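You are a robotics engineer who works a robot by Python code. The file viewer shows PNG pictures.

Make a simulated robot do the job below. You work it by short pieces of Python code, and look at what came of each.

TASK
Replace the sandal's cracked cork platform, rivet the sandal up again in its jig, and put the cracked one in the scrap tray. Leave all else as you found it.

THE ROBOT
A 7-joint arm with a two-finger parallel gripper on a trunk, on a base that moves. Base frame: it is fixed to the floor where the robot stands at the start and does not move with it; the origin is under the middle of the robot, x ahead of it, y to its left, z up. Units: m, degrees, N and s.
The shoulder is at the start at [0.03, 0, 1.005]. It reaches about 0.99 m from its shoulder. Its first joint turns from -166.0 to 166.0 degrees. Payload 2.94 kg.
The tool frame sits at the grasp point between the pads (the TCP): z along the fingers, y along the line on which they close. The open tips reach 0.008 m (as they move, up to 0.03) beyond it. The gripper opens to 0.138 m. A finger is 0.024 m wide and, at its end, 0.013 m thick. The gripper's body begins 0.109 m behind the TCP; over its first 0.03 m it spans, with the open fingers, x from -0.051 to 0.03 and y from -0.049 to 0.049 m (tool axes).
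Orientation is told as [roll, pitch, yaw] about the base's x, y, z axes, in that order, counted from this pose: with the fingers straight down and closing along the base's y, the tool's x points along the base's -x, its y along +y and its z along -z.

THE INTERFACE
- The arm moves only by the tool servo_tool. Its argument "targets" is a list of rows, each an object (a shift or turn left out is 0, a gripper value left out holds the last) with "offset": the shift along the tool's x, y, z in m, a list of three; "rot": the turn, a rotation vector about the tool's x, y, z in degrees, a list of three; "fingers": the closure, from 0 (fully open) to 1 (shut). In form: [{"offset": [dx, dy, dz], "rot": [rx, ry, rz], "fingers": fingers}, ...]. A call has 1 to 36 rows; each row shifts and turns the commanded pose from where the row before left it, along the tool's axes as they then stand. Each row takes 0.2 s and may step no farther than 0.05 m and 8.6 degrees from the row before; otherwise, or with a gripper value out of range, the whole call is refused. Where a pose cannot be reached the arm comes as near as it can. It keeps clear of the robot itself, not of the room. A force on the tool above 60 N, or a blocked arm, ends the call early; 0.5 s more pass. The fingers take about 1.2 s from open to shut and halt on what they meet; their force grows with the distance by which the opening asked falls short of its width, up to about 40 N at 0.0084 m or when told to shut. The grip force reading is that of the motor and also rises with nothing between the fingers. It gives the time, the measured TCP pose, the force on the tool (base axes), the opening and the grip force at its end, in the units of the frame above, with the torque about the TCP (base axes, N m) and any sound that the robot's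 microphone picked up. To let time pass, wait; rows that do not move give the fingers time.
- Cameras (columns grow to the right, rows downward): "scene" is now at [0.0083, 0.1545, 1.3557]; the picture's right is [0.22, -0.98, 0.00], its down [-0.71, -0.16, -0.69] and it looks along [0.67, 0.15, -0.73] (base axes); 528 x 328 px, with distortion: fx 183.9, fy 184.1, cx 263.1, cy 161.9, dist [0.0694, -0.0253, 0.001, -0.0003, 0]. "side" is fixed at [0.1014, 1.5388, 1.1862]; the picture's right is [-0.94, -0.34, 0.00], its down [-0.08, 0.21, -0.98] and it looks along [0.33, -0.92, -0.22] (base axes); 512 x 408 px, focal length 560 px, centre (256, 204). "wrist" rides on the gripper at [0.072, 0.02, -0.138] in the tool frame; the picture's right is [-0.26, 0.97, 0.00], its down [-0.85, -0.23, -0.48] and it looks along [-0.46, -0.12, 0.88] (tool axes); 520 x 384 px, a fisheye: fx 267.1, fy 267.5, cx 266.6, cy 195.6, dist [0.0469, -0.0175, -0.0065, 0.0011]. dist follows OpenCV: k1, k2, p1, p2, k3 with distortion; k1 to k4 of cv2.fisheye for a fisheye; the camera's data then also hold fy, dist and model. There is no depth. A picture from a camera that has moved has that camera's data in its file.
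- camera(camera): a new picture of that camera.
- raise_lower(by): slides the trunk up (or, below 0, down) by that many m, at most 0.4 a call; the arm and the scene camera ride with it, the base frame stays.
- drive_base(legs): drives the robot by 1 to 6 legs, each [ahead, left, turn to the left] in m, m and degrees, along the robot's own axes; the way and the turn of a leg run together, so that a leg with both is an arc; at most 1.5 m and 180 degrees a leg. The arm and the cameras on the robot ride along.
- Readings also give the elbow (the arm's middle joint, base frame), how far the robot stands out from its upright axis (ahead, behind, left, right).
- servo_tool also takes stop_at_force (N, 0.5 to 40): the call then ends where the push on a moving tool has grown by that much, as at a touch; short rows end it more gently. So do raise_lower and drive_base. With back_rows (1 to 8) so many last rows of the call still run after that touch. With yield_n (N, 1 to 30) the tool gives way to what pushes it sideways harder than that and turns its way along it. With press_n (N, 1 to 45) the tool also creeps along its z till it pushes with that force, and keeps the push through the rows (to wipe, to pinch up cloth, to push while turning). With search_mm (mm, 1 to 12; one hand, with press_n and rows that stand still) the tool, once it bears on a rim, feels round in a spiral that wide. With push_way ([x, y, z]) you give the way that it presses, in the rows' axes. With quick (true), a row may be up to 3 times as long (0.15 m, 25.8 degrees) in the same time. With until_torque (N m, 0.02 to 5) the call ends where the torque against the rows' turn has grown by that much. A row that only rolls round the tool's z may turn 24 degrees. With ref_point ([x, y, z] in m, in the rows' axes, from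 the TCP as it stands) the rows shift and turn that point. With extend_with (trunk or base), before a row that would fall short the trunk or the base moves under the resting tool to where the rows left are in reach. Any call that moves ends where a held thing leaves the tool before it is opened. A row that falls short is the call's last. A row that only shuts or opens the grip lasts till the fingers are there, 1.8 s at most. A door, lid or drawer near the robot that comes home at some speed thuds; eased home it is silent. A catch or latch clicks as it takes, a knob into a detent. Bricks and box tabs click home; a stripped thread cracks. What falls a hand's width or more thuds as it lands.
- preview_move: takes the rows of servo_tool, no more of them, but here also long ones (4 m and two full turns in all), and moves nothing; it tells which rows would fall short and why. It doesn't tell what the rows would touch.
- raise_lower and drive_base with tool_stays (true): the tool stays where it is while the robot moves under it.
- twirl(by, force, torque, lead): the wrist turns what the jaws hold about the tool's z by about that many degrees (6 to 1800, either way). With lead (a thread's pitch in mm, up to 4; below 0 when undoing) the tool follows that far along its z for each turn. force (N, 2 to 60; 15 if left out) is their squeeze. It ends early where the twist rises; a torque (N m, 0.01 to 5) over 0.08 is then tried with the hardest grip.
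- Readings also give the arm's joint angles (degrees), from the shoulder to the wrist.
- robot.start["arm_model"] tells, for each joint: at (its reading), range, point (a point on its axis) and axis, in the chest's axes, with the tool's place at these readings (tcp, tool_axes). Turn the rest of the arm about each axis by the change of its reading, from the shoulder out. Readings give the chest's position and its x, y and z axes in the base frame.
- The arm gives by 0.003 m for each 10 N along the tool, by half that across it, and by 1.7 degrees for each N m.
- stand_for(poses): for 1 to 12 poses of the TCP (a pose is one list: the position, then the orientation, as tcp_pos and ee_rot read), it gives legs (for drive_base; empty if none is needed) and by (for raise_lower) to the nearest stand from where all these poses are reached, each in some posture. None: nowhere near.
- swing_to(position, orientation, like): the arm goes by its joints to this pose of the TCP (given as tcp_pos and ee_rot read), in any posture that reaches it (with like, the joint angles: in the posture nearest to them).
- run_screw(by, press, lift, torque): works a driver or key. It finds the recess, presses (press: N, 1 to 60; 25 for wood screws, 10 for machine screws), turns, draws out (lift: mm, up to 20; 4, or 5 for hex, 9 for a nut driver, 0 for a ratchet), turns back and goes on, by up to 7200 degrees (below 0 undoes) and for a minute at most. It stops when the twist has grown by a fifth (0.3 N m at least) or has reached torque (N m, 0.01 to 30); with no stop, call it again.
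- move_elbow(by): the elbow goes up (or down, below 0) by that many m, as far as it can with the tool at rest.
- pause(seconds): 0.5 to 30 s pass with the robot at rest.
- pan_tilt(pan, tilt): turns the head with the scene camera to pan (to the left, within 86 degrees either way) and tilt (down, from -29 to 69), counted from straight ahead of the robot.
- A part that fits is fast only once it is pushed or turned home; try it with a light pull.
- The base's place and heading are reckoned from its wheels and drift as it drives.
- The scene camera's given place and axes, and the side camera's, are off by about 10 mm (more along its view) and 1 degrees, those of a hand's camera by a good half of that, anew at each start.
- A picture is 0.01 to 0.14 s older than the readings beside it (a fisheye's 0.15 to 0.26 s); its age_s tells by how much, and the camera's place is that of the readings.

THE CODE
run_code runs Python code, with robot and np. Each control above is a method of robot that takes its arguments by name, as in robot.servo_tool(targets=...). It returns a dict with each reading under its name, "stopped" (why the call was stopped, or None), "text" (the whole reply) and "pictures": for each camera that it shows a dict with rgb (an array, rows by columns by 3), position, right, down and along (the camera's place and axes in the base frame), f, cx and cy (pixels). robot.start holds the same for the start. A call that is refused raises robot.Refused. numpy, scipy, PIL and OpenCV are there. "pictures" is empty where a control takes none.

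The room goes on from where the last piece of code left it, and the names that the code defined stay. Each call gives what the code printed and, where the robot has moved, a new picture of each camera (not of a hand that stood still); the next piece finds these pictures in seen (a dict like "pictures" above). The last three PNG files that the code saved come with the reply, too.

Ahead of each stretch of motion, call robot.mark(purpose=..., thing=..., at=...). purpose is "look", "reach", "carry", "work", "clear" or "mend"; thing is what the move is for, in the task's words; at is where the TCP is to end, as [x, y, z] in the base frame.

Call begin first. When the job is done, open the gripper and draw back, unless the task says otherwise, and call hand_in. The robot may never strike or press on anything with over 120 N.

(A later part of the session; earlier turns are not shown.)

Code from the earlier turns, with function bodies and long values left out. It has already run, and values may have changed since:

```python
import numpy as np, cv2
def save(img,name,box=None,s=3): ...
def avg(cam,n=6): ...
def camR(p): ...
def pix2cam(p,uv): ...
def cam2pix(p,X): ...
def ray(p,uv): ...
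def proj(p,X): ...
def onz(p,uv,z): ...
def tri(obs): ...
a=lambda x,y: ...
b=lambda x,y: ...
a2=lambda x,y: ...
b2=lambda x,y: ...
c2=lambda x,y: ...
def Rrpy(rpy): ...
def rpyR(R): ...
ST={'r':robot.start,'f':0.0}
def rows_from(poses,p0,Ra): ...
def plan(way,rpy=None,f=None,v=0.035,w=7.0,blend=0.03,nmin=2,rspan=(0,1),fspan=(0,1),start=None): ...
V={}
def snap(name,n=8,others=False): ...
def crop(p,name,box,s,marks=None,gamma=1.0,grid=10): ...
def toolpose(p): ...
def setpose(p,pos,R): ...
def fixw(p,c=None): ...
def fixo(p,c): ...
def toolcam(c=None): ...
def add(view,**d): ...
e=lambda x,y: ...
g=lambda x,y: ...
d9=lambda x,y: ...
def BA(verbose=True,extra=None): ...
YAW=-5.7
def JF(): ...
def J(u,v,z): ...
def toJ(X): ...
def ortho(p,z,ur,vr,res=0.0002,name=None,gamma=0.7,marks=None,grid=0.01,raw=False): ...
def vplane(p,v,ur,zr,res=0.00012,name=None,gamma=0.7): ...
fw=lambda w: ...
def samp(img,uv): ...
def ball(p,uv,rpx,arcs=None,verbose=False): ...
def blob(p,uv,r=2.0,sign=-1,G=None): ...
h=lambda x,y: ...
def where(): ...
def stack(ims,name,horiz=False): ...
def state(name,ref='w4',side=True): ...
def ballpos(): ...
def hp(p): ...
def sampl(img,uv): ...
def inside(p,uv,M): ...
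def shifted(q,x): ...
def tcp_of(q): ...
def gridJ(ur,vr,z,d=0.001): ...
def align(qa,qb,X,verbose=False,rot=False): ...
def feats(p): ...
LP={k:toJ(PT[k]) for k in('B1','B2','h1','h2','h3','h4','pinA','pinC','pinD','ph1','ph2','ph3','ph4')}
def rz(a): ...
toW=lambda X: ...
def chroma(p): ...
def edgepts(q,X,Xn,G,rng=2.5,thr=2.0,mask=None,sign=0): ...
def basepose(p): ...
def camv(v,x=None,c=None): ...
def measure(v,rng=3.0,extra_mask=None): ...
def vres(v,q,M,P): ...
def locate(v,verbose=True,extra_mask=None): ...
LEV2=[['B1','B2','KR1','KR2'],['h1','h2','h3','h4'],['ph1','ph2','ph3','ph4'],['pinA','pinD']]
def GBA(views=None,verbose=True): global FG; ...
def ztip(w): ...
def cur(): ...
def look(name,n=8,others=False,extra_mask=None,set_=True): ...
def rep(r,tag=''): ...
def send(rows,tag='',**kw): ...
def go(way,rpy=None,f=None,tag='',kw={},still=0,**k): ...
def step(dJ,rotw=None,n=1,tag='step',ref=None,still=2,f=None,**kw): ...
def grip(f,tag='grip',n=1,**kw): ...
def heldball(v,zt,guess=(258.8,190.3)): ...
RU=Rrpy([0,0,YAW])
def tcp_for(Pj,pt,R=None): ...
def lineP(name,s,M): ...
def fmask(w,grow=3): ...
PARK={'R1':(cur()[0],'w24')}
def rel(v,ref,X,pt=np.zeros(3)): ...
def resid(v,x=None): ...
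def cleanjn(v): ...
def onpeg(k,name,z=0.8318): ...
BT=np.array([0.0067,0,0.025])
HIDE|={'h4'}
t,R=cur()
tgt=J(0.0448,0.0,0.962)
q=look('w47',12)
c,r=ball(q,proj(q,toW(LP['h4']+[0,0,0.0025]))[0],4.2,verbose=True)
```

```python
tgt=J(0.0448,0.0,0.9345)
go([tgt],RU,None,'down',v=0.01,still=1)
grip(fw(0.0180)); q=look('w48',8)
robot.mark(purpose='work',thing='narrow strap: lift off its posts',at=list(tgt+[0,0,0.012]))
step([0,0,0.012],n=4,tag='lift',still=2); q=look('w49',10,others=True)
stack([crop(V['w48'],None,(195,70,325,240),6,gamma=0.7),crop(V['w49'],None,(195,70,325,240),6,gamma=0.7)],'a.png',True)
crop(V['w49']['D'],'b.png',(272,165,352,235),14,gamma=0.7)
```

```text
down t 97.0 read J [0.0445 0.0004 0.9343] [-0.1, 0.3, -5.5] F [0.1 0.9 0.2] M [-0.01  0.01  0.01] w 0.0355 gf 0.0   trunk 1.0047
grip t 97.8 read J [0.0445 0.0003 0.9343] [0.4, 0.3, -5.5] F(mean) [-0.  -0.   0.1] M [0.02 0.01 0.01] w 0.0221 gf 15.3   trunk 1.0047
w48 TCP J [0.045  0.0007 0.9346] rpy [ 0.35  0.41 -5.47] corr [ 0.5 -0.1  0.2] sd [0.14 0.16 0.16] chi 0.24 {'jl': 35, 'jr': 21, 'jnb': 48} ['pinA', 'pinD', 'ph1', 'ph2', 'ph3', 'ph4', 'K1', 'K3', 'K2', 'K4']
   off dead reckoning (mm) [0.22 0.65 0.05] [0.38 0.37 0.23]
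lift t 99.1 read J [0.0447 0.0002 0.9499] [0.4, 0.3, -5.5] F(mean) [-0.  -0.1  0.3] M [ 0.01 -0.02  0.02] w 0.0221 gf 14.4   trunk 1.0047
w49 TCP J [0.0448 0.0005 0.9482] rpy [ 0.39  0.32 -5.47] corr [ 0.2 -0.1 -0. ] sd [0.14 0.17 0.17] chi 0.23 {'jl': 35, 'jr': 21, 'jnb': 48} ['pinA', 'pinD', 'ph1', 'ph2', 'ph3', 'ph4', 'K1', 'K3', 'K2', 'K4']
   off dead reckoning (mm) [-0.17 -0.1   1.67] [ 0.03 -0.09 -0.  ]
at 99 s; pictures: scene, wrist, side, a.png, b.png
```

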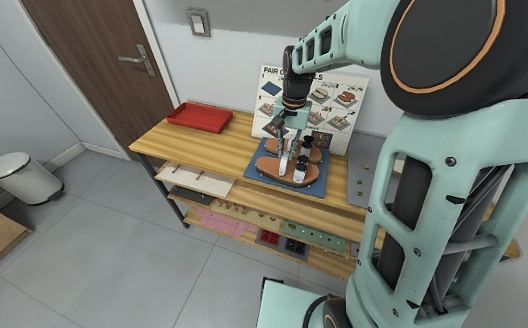

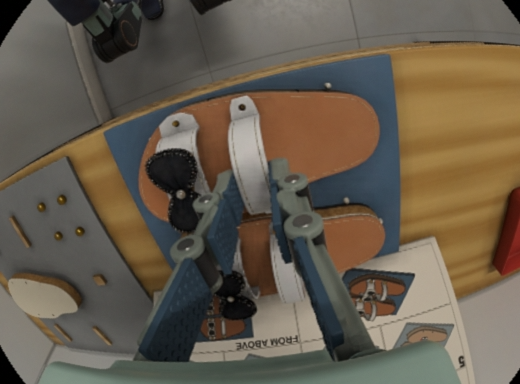

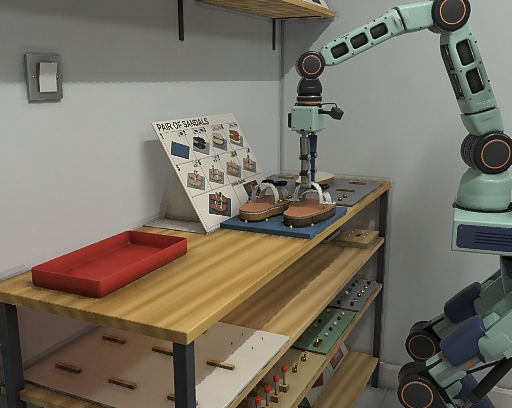

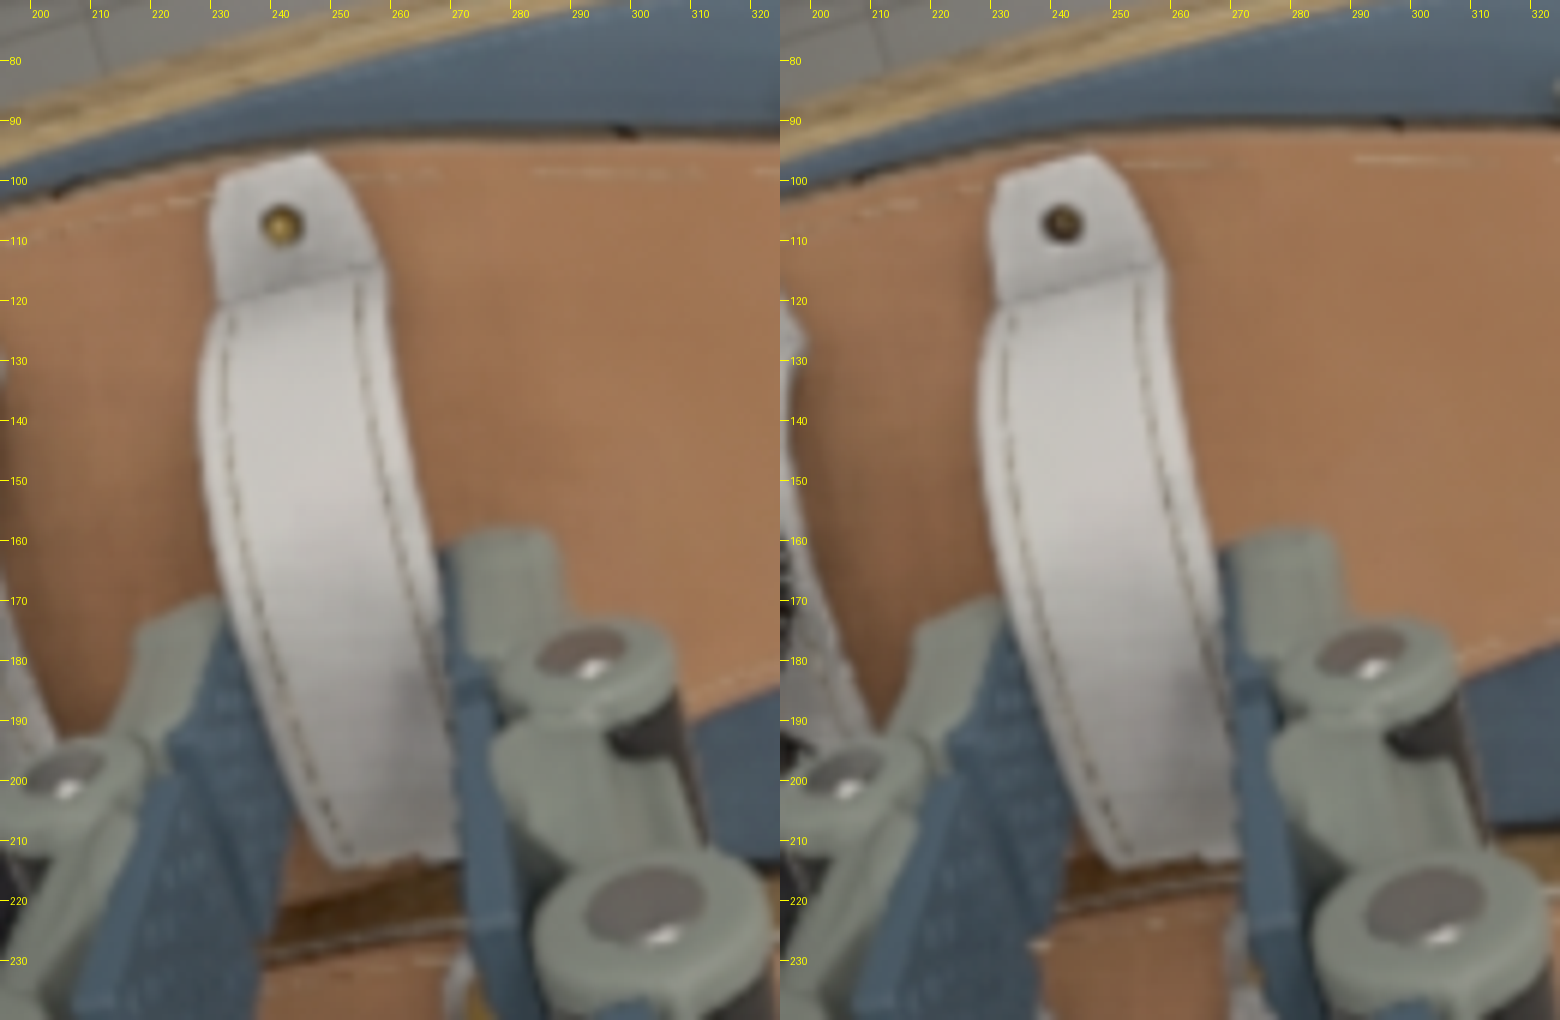

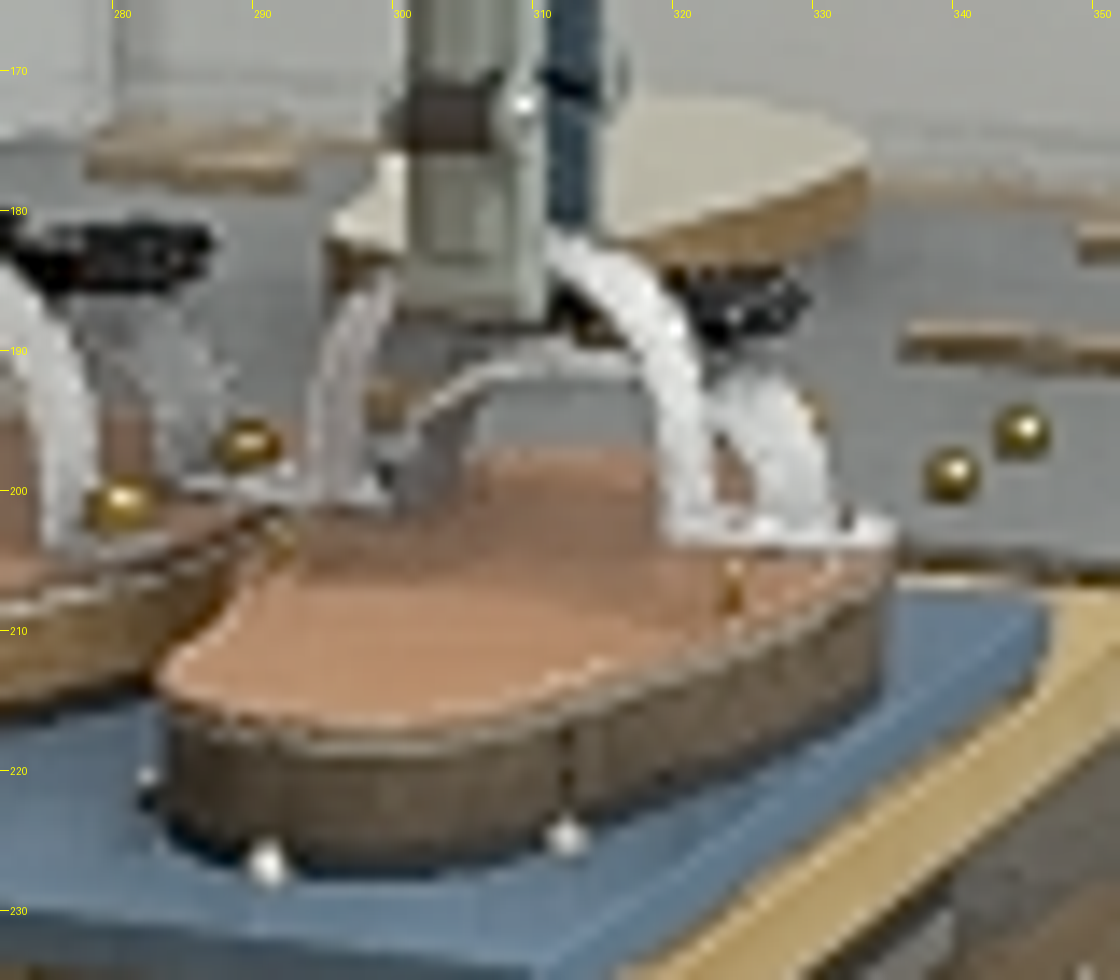

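```python
t,R=cur(); tgt=J(0.165,-0.258,0.905)
robot.mark(purpose='carry',thing='narrow strap to the mat',at=list(J(0.165,-0.258,0.897)))
go([t+[0,0,0.06],J(0.10,-0.15,1.005),tgt+[0,0,0.08],tgt],R,None,'toMat',v=0.04,blend=0.03)
step([0,0,-0.014],n=7,tag='touch',still=0,stop_at_force=2.5)
rep(robot.pause(seconds=0.5),'pause')
q=look('w50',8,others=True)
crop(V['w50'],'a.png',(130,40,400,260),5,gamma=0.7)
```

```text
toMat t 101.9 read J [ 0.1657 -0.2561  0.9068] [0.3, 0.0, -5.3] F [ 0.4  0.4 -0.9] M [-0.01  0.02  0.01] w 0.0221 gf 14.6   trunk 1.0044
touch t 103.8 read J [ 0.1631 -0.2582  0.897 ] [0.3, 0.0, -5.3] F [-0.1 -0.4  0.6] M [-0.01  0.02  0.  ] w 0.0221 gf 14.7 STOP: stopped in row 7: the force on the tool changed by as much as was asked; the commanded pose now lies on the row's line, as far along as the tool got  trunk 1.0044
pause t 104.3 read J [ 0.1631 -0.2582  0.897 ] [0.3, 0.0, -5.3] F(mean) [0.  0.1 0.3] M [-0.    0.01  0.  ] w 0.0221 gf 14.5   trunk 1.0044
w50 TCP J [ 0.1643 -0.2576  0.8978] rpy [ 0.36  0.04 -5.34] corr [ 0.7 -0.3  0.5] sd [0.17 0.18 0.22] chi 0.85 {'mn': 15} ['B2', 'ph1', 'ph2', 'ph3', 'ph4', 'K1', 'K3', 'K2', 'K4']
   off dead reckoning (mm) [ 0.72 -0.25  0.46] [0.1  0.02 0.09]
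at 104 s; pictures: scene, wrist, side, a.png
```

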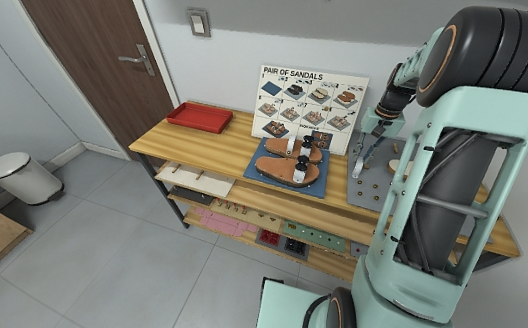

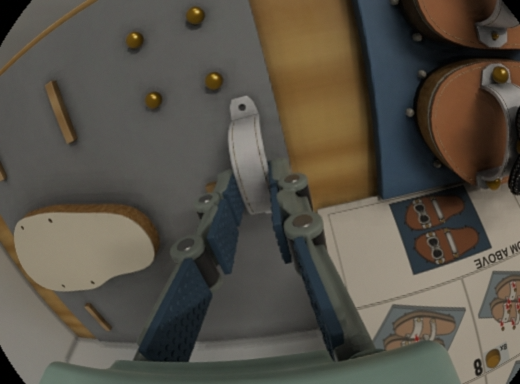

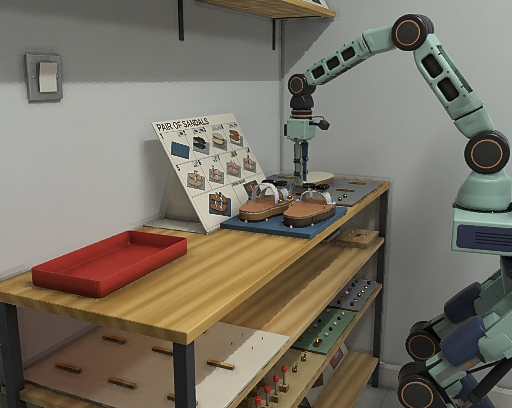

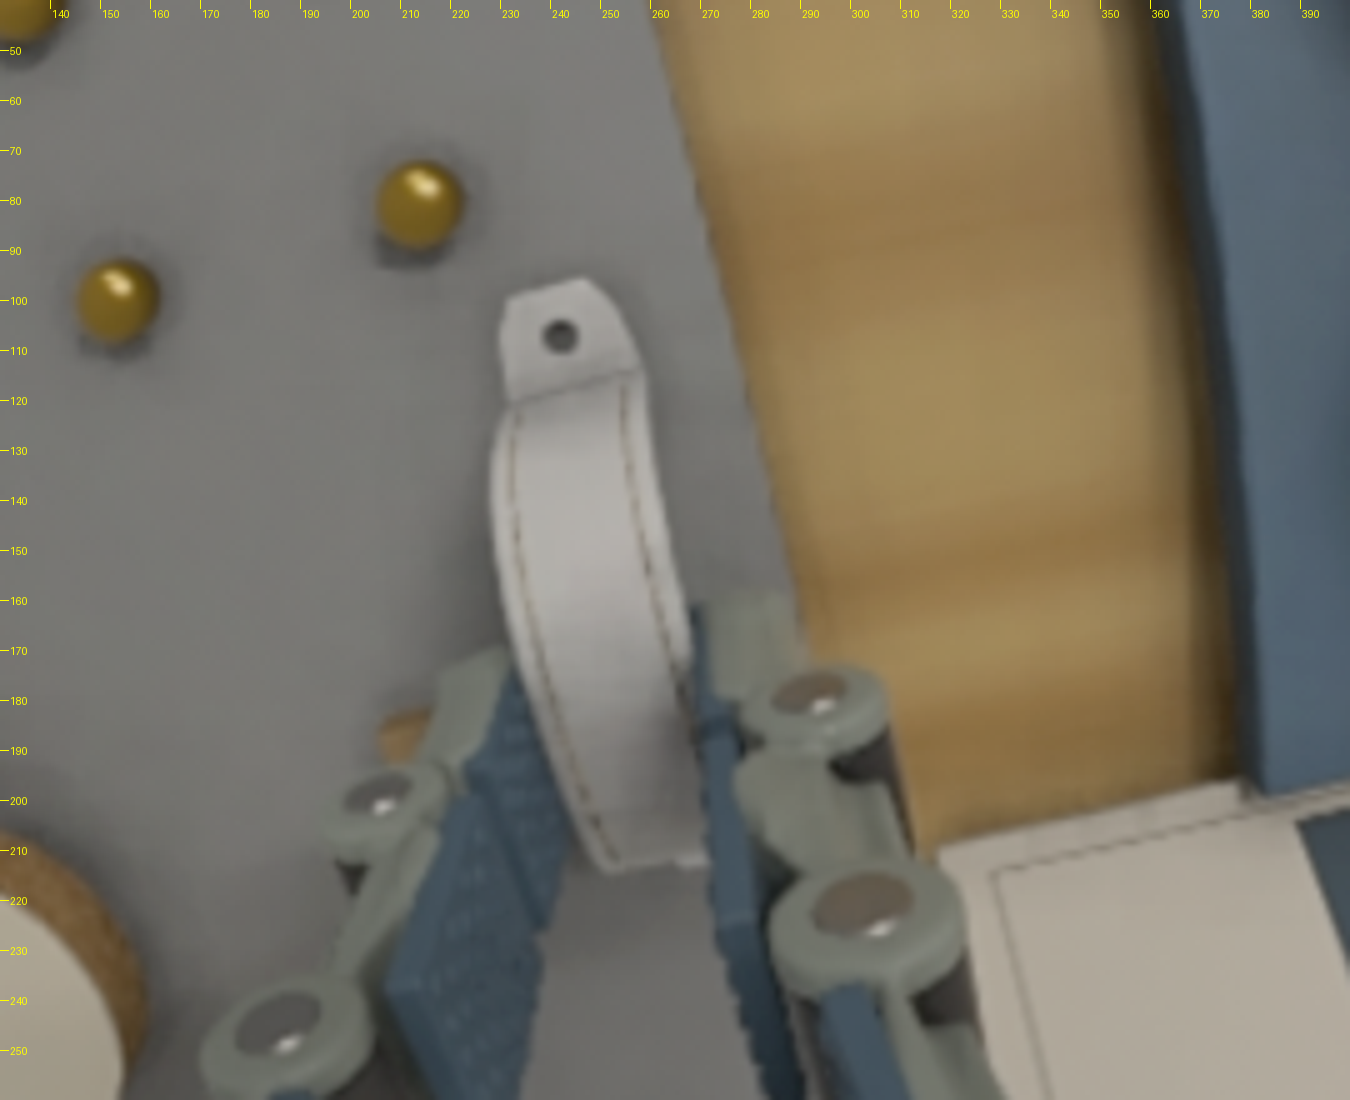

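```python
PARK['S1']=(cur(),'w50')
robot.mark(purpose='clear',thing='narrow strap on the mat',at=list(J(0.164,-0.258,0.93)))
grip(fw(0.036),'open')
t,R=cur(); tgt=J(0.0445,-0.0595,0.955)
robot.mark(purpose='reach',thing='wide strap with bow',at=list(J(0.0445,-0.0595,0.92)))
go([t+[0,0,0.07],J(0.08,-0.12,0.975),tgt+[0,0,0.015],tgt],RU,fw(0.052),'toStrap2',v=0.04,blend=0.03,still=3,fspan=(0.25,0.9))
q=look('w51',12)
a_=ortho(q,0.907,(-0.01,0.10),(-0.10,-0.02),0.00011); b_=ortho(camv('w41'),0.907,(-0.01,0.10),(-0.10,-0.02),0.00011); stack([a_,b_],'a.png',True)
a_=ortho(camv('w35'),0.899,(-0.01,0.10),(-0.10,-0.02),0.00011); b_=ortho(camv('w41'),0.899,(-0.01,0.10),(-0.10,-0.02),0.00011); stack([a_,b_],'b.png',True)
```

```text
open t 104.9 read J [ 0.1631 -0.2582  0.897 ] [0.3, 0.0, -5.3] F(mean) [-0.2  0.   0.2] M [0.04 0.   0.02] w 0.0365 gf 0.0   trunk 1.0044
toStrap2 t 107.5 read J [ 0.0443 -0.058   0.9554] [-0.1, 0.1, -5.9] F(mean) [0.1 0.1 0. ] M [-0.    0.01  0.02] w 0.0511 gf 0.1   trunk 1.0044
w51 TCP J [ 0.0453 -0.0576  0.9551] rpy [-0.2   0.24 -5.87] corr [ 0.7  0.6 -0.7] sd [0.15 0.19 0.15] chi 0.34 {'jl': 35, 'jr': 15, 'jnb': 48} ['B2', 'pinA', 'pinD', 'ph1', 'ph2', 'ph3', 'ph4', 'K1', 'K3', 'K2', 'K4']
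   off dead reckoning (mm) [0.89 1.84 0.07] [-0.17  0.26 -0.17]
at 108 s; pictures: scene, wrist, side, a.png, b.png
```

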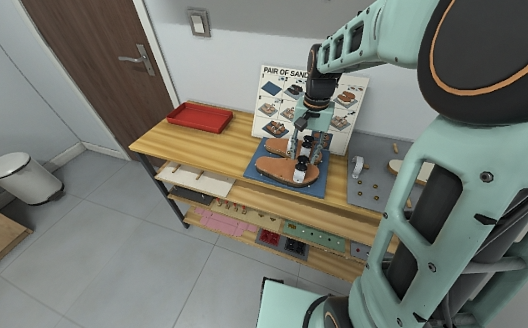

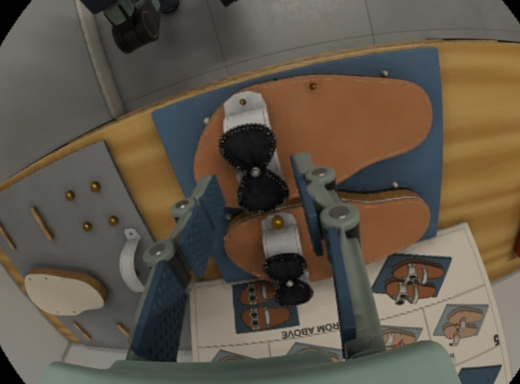

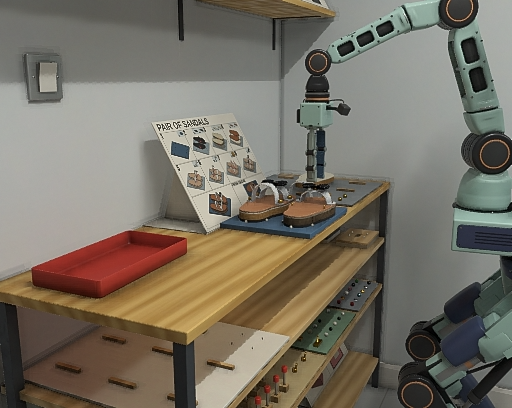

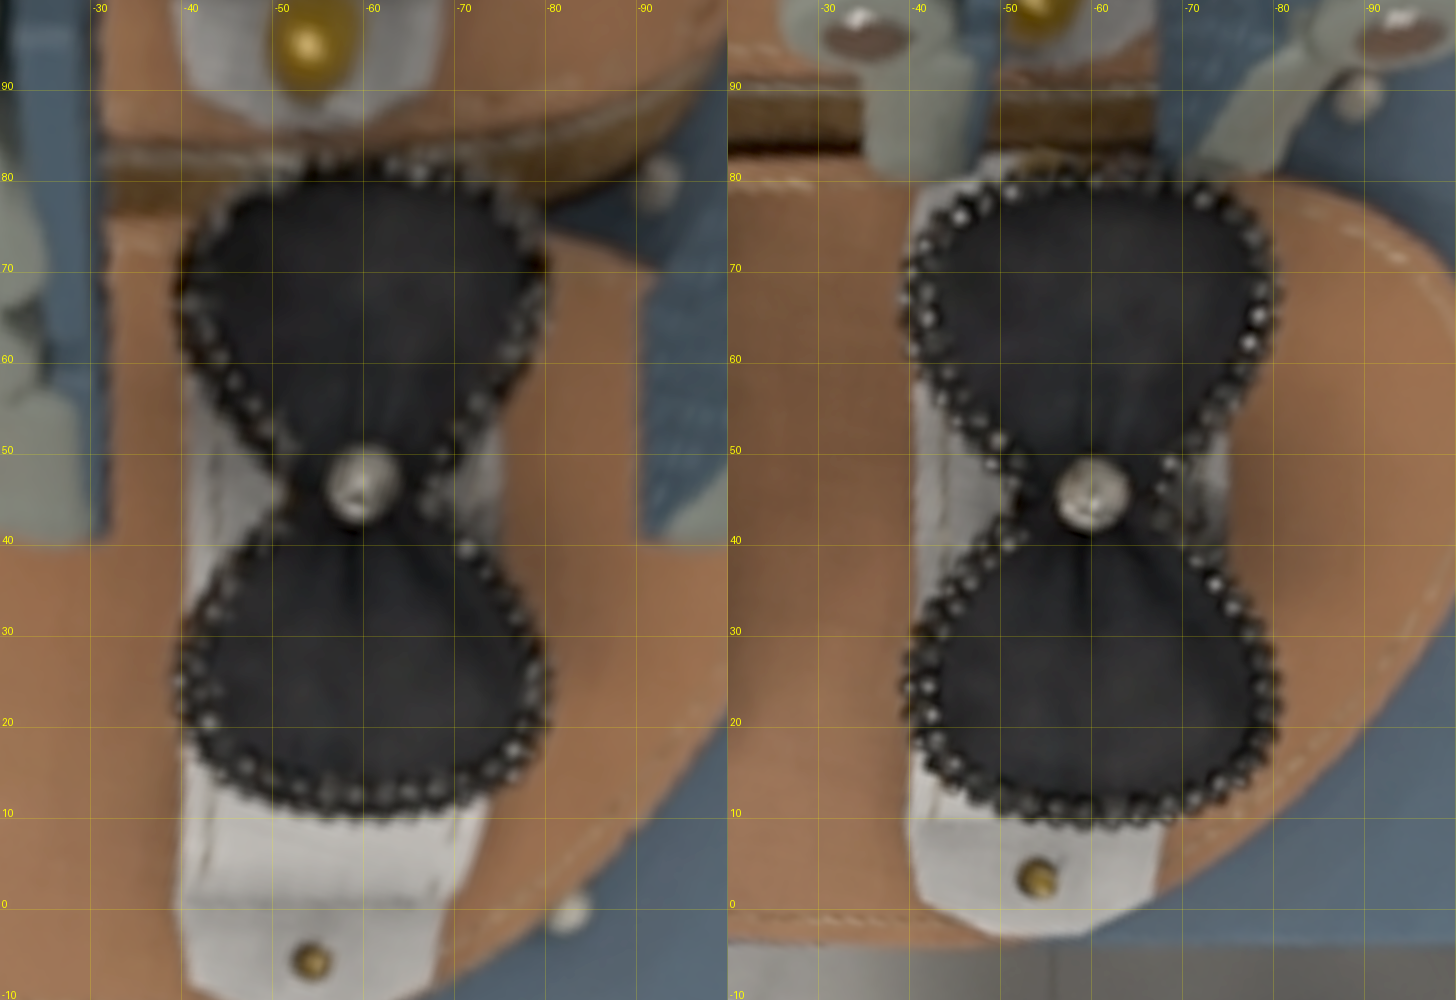

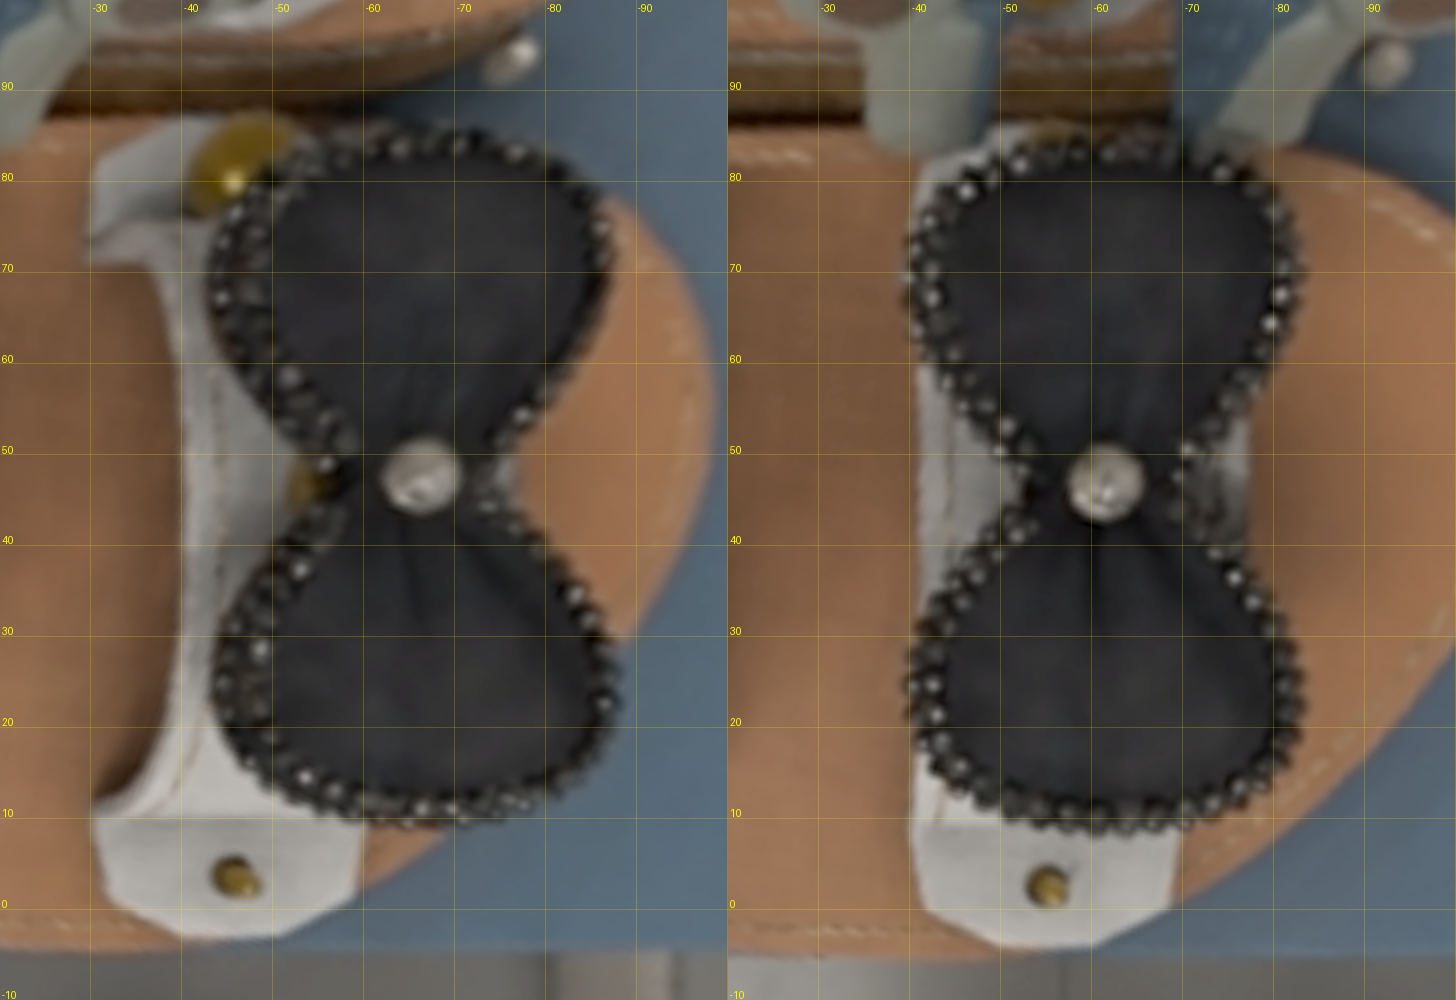

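```python
tgt=J(0.0452,-0.0590,0.920)
go([tgt+[0,0,0.02],tgt],[-0.05,0.06,YAW-0.05],None,'down',v=0.012,still=1,blend=0.005)
grip(fw(0.0315)); q=look('w52',8)
stack([crop(V['w51'],None,(195,80,325,240),6,gamma=0.7),crop(V['w52'],None,(195,80,325,240),6,gamma=0.7)],'a.png',True)
```

```text
down t 108.9 read J [ 0.0451 -0.0604  0.9181] [-0.1, 0.2, -5.9] F [0.5 0.1 0.3] M [0.01 0.02 0.02] w 0.0511 gf 0.1   trunk 1.0044
grip t 109.6 read J [ 0.0451 -0.0602  0.9184] [-0.1, -0.4, -6.0] F(mean) [-0.1  0.1  0.4] M [-0.02 -0.03  0.01] w 0.0355 gf 15.6   trunk 1.0044
w52 TCP J [ 0.0454 -0.0602  0.9184] rpy [ 0.02 -0.3  -5.88] corr [ 0.1 -0.8  0.2] sd [0.12 0.18 0.13] chi 0.32 {'jl': 35, 'jr': 15, 'jnb': 48} ['pinA', 'pinD', 'ph1', 'ph2', 'ph3', 'ph4', 'K1', 'K3', 'K2', 'K4']
   off dead reckoning (mm) [ 0.21 -1.21 -1.64] [ 0.04 -0.36 -0.13]
at 110 s; pictures: scene, wrist, side, a.png
```

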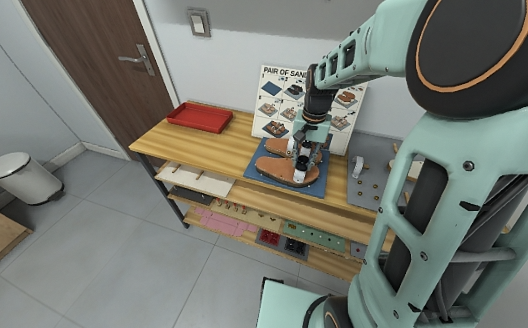

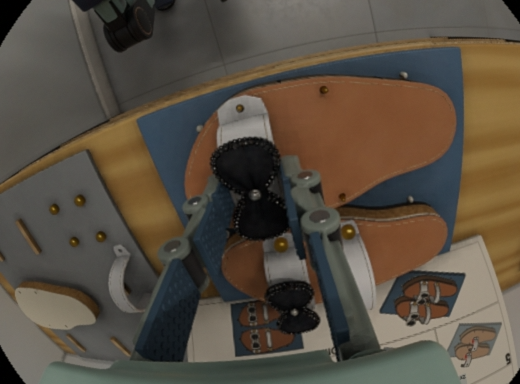

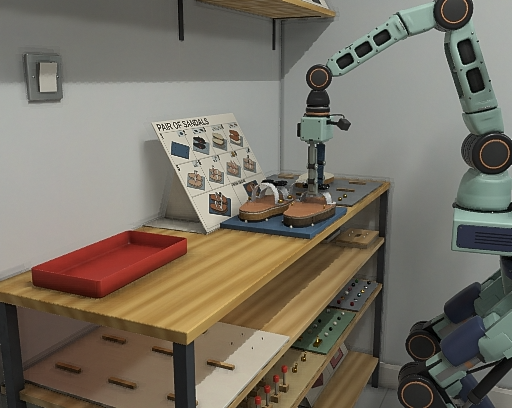

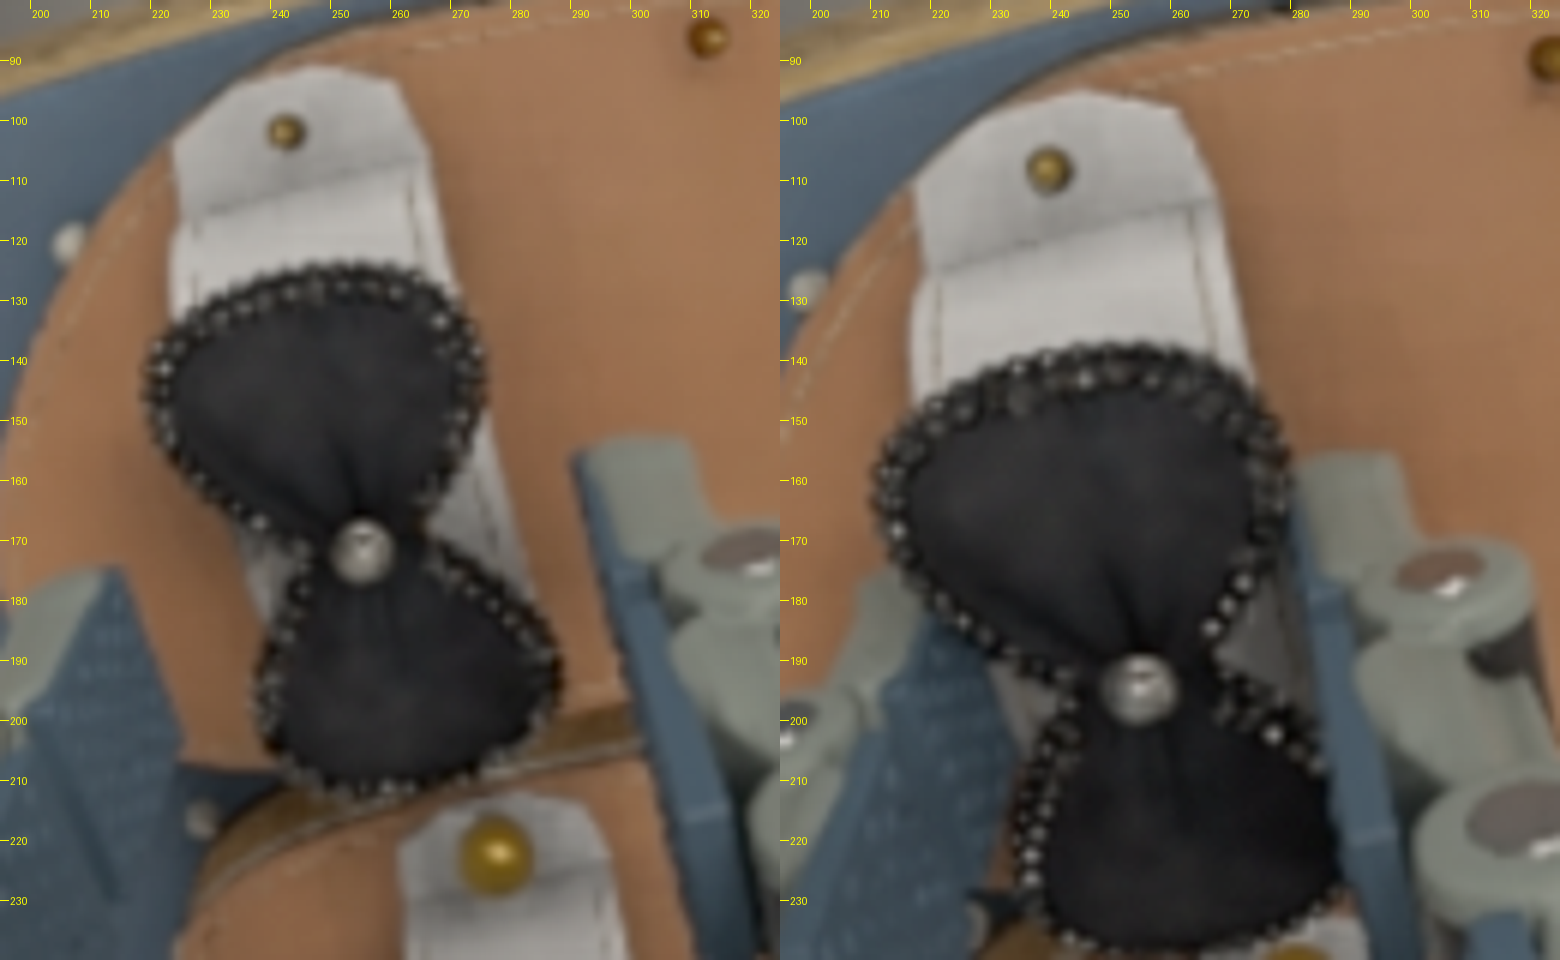

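```python
S=avg('scene',4); D=avg('side',4)
crop(V['w52'],'a.png',(0,0,520,384),2,gamma=0.8,grid=0)
crop(S,'b.png',(130,60,450,328),3.5,gamma=0.8,grid=0)
crop(D,'c.png',(100,120,400,320),3.5,gamma=0.8,grid=0)
```

```text
at 110 s; pictures: a.png, b.png, c.png
```

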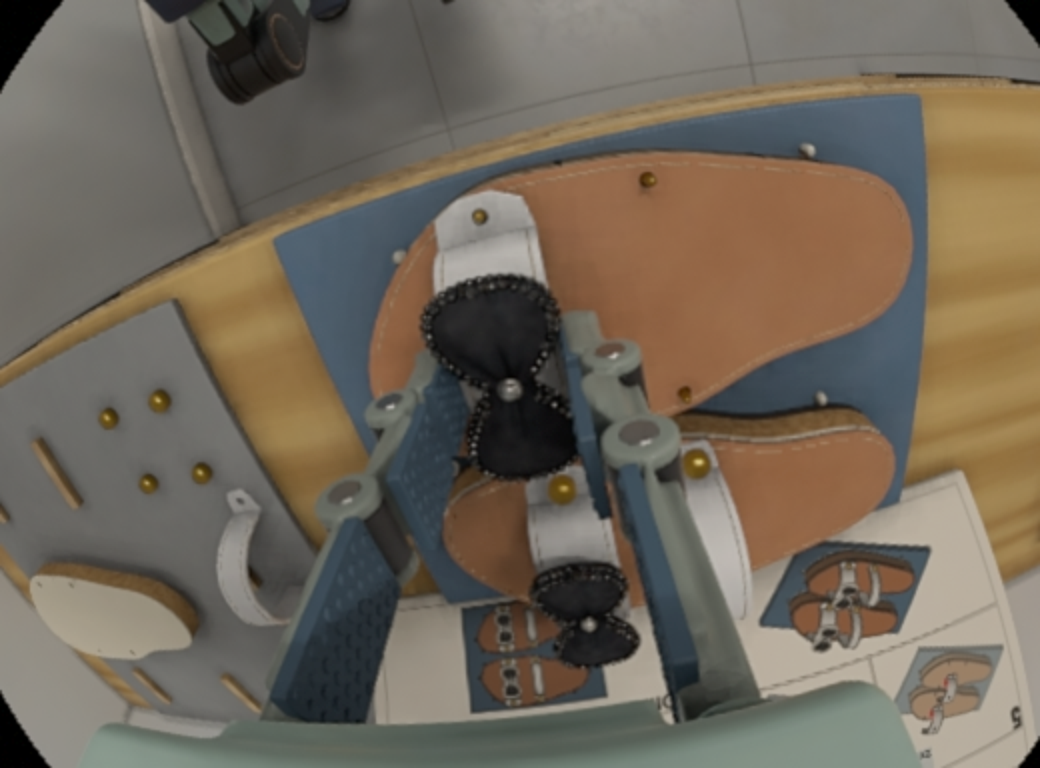

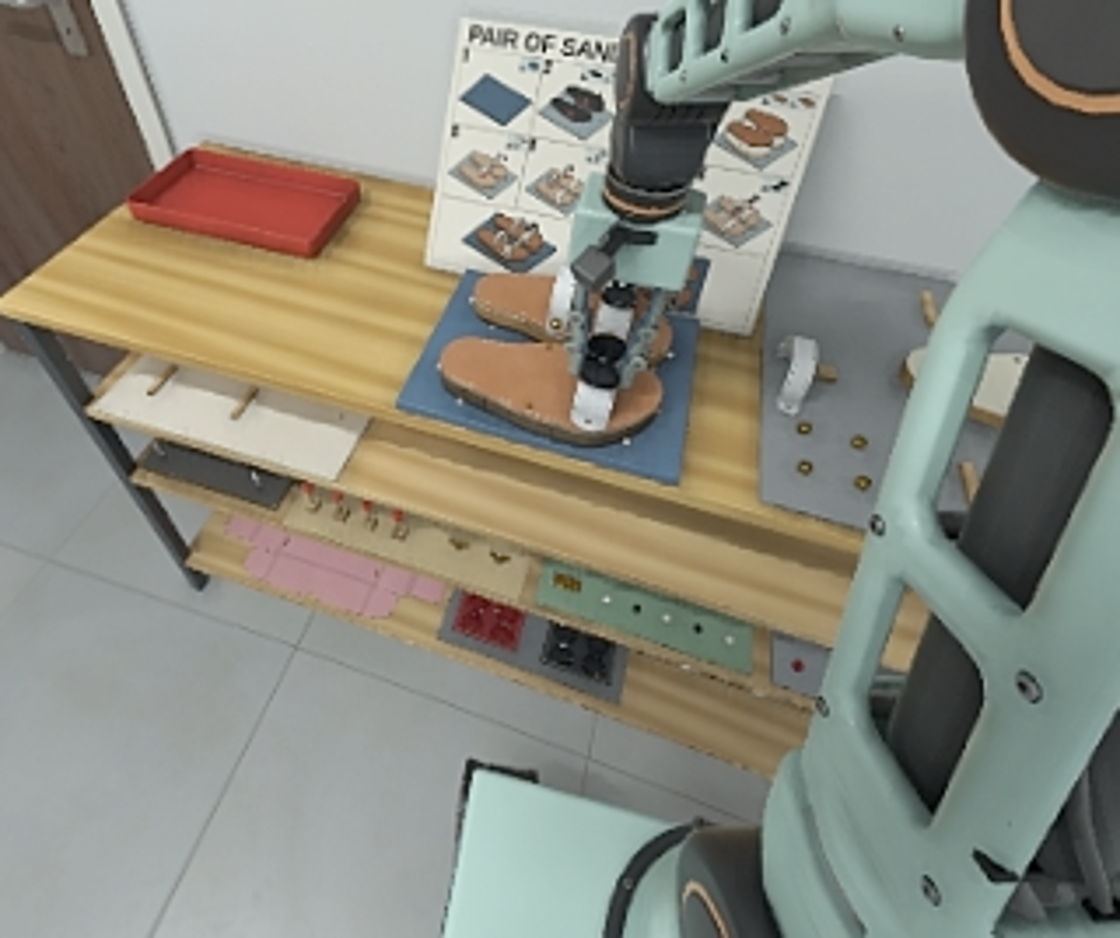

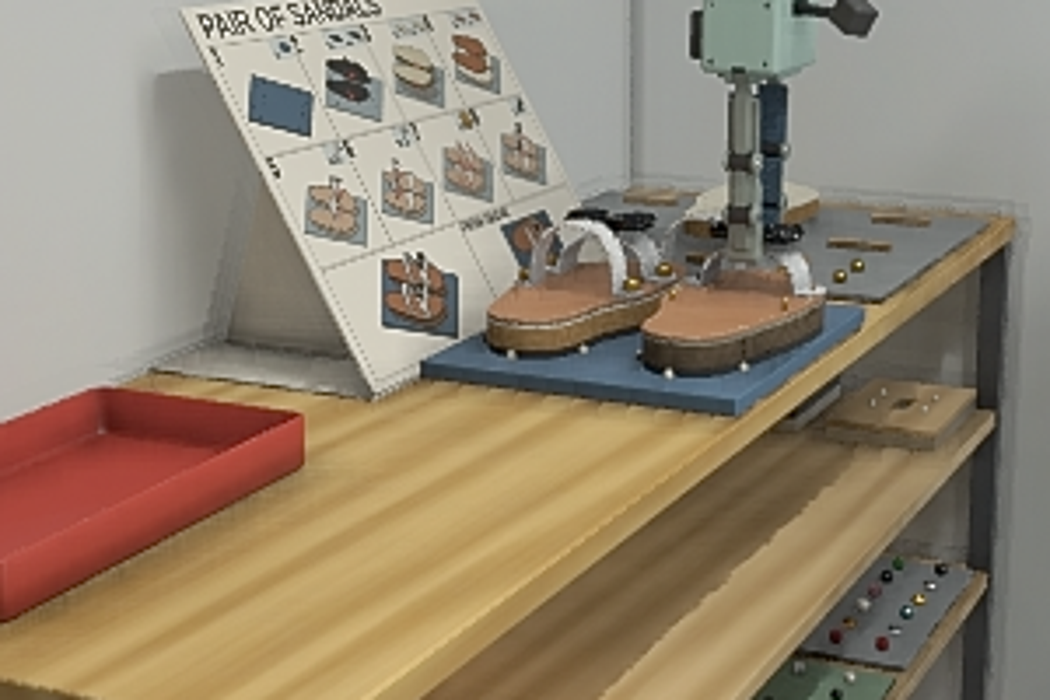

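```python
robot.mark(purpose='carry',thing='wide toe strap with its bow',at=[float(x) for x in J(0.06,-0.195,0.877)])
r=step([0,0,0.014],n=4,tag='lift wide strap',still=3,stop_at_force=8)
q=look('w53',others=True)
stack([crop(V['w52'],None,(180,70,360,260),4,gamma=0.8),crop(V['w53'],None,(180,70,360,260),4,gamma=0.8)],'a.png',True)
crop(V['w53']['D'],'c.png',(220,150,360,250),7,gamma=0.8,grid=0)
```

```text
lift wide strap t 111.2 read J [ 0.0452 -0.0592  0.9337] [-0.1, -0.4, -6.0] F(mean) [ 0.3  0.1 -0.1] M [-0.01  0.02  0.02] w 0.0355 gf 16.0   trunk 1.0044
w53 TCP J [ 0.0452 -0.0591  0.9324] rpy [-0.05 -0.16 -5.89] corr [ 0.4 -0.6 -1.2] sd [0.13 0.15 0.13] chi 0.42 {'jl': 35, 'jr': 14, 'jnb': 48} ['B2', 'pinA', 'pinD', 'ph1', 'ph2', 'ph3', 'ph4', 'K1', 'K3', 'K2', 'K4']
   off dead reckoning (mm) [-0.21  1.1   0.07] [-0.06  0.14 -0.01]
at 111 s; pictures: scene, wrist, side, a.png, c.png
```

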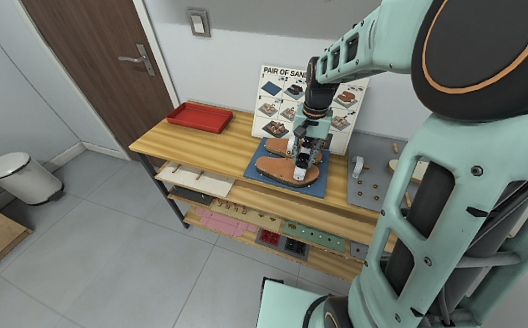

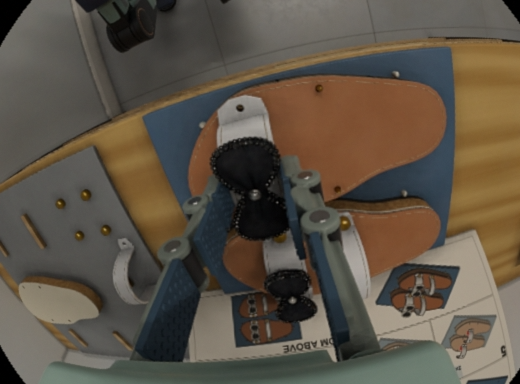

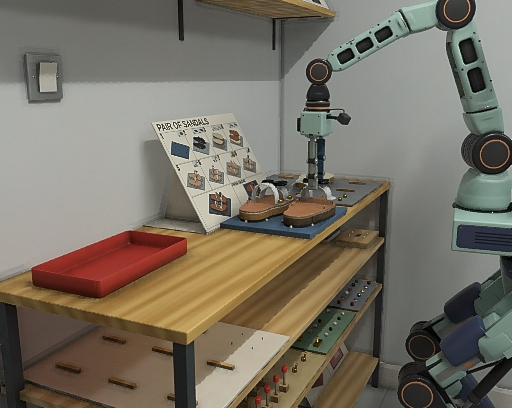

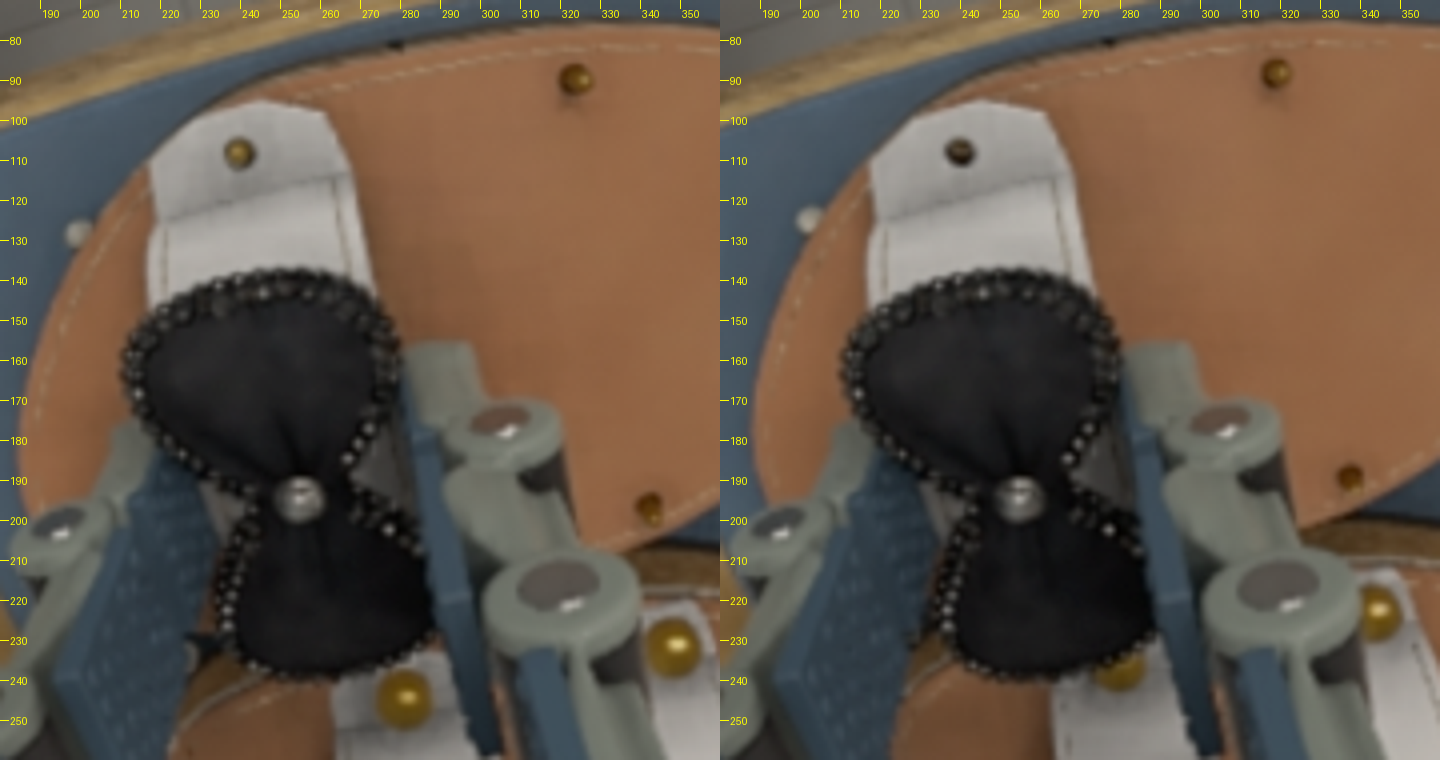

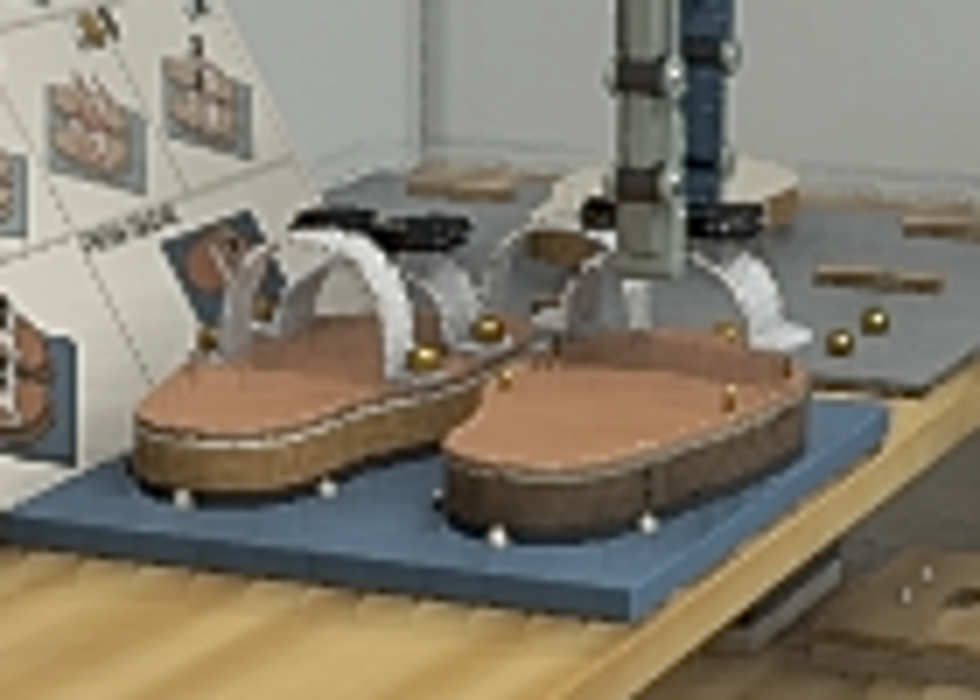

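```python
t,R=cur()
r=go([J(0.045,-0.062,0.942),J(0.055,-0.195,0.942),J(0.055,-0.195,0.884)],RU,tag='carry wide strap',blend=0.025,still=0)
r=step([0,0,-0.011],n=6,tag='touch down',still=0,stop_at_force=2.0)
q=look('w54',others=True)
crop(V['w54'],'a.png',(100,30,420,300),4,gamma=0.8)
```

```text
carry wide strap t 113.2 read J [ 0.0559 -0.1951  0.8821] [0.1, 0.1, -5.3] F [ 0.5 -0.1  0.2] M [-0.02 -0.01 -0.01] w 0.0355 gf 16.1   trunk 1.0044
touch down t 115.2 read J [ 0.0555 -0.196   0.8737] [0.1, 0.1, -5.3] F [-0.4 -0.5  1.1] M [-0.01 -0.05 -0.03] w 0.0355 gf 16.0 STOP: stopped in row 6: the force on the tool changed by as much as was asked; the commanded pose now lies on the row's line, as far along as the tool got  trunk 1.0044
w54 TCP J [ 0.0556 -0.1965  0.8739] rpy [ 0.1   0.24 -5.37] corr [ 0.1 -0.1  0.1] sd [0.11 0.18 0.18] chi 0.53 {'mnb': 40} ['B1', 'B2', 'ph1', 'ph2', 'ph4', 'K1', 'K3', 'K4']
   off dead reckoning (mm) [ 0.08 -0.11  0.07] [-0.03  0.01  0.05]
at 115 s; pictures: scene, wrist, side, a.png
```

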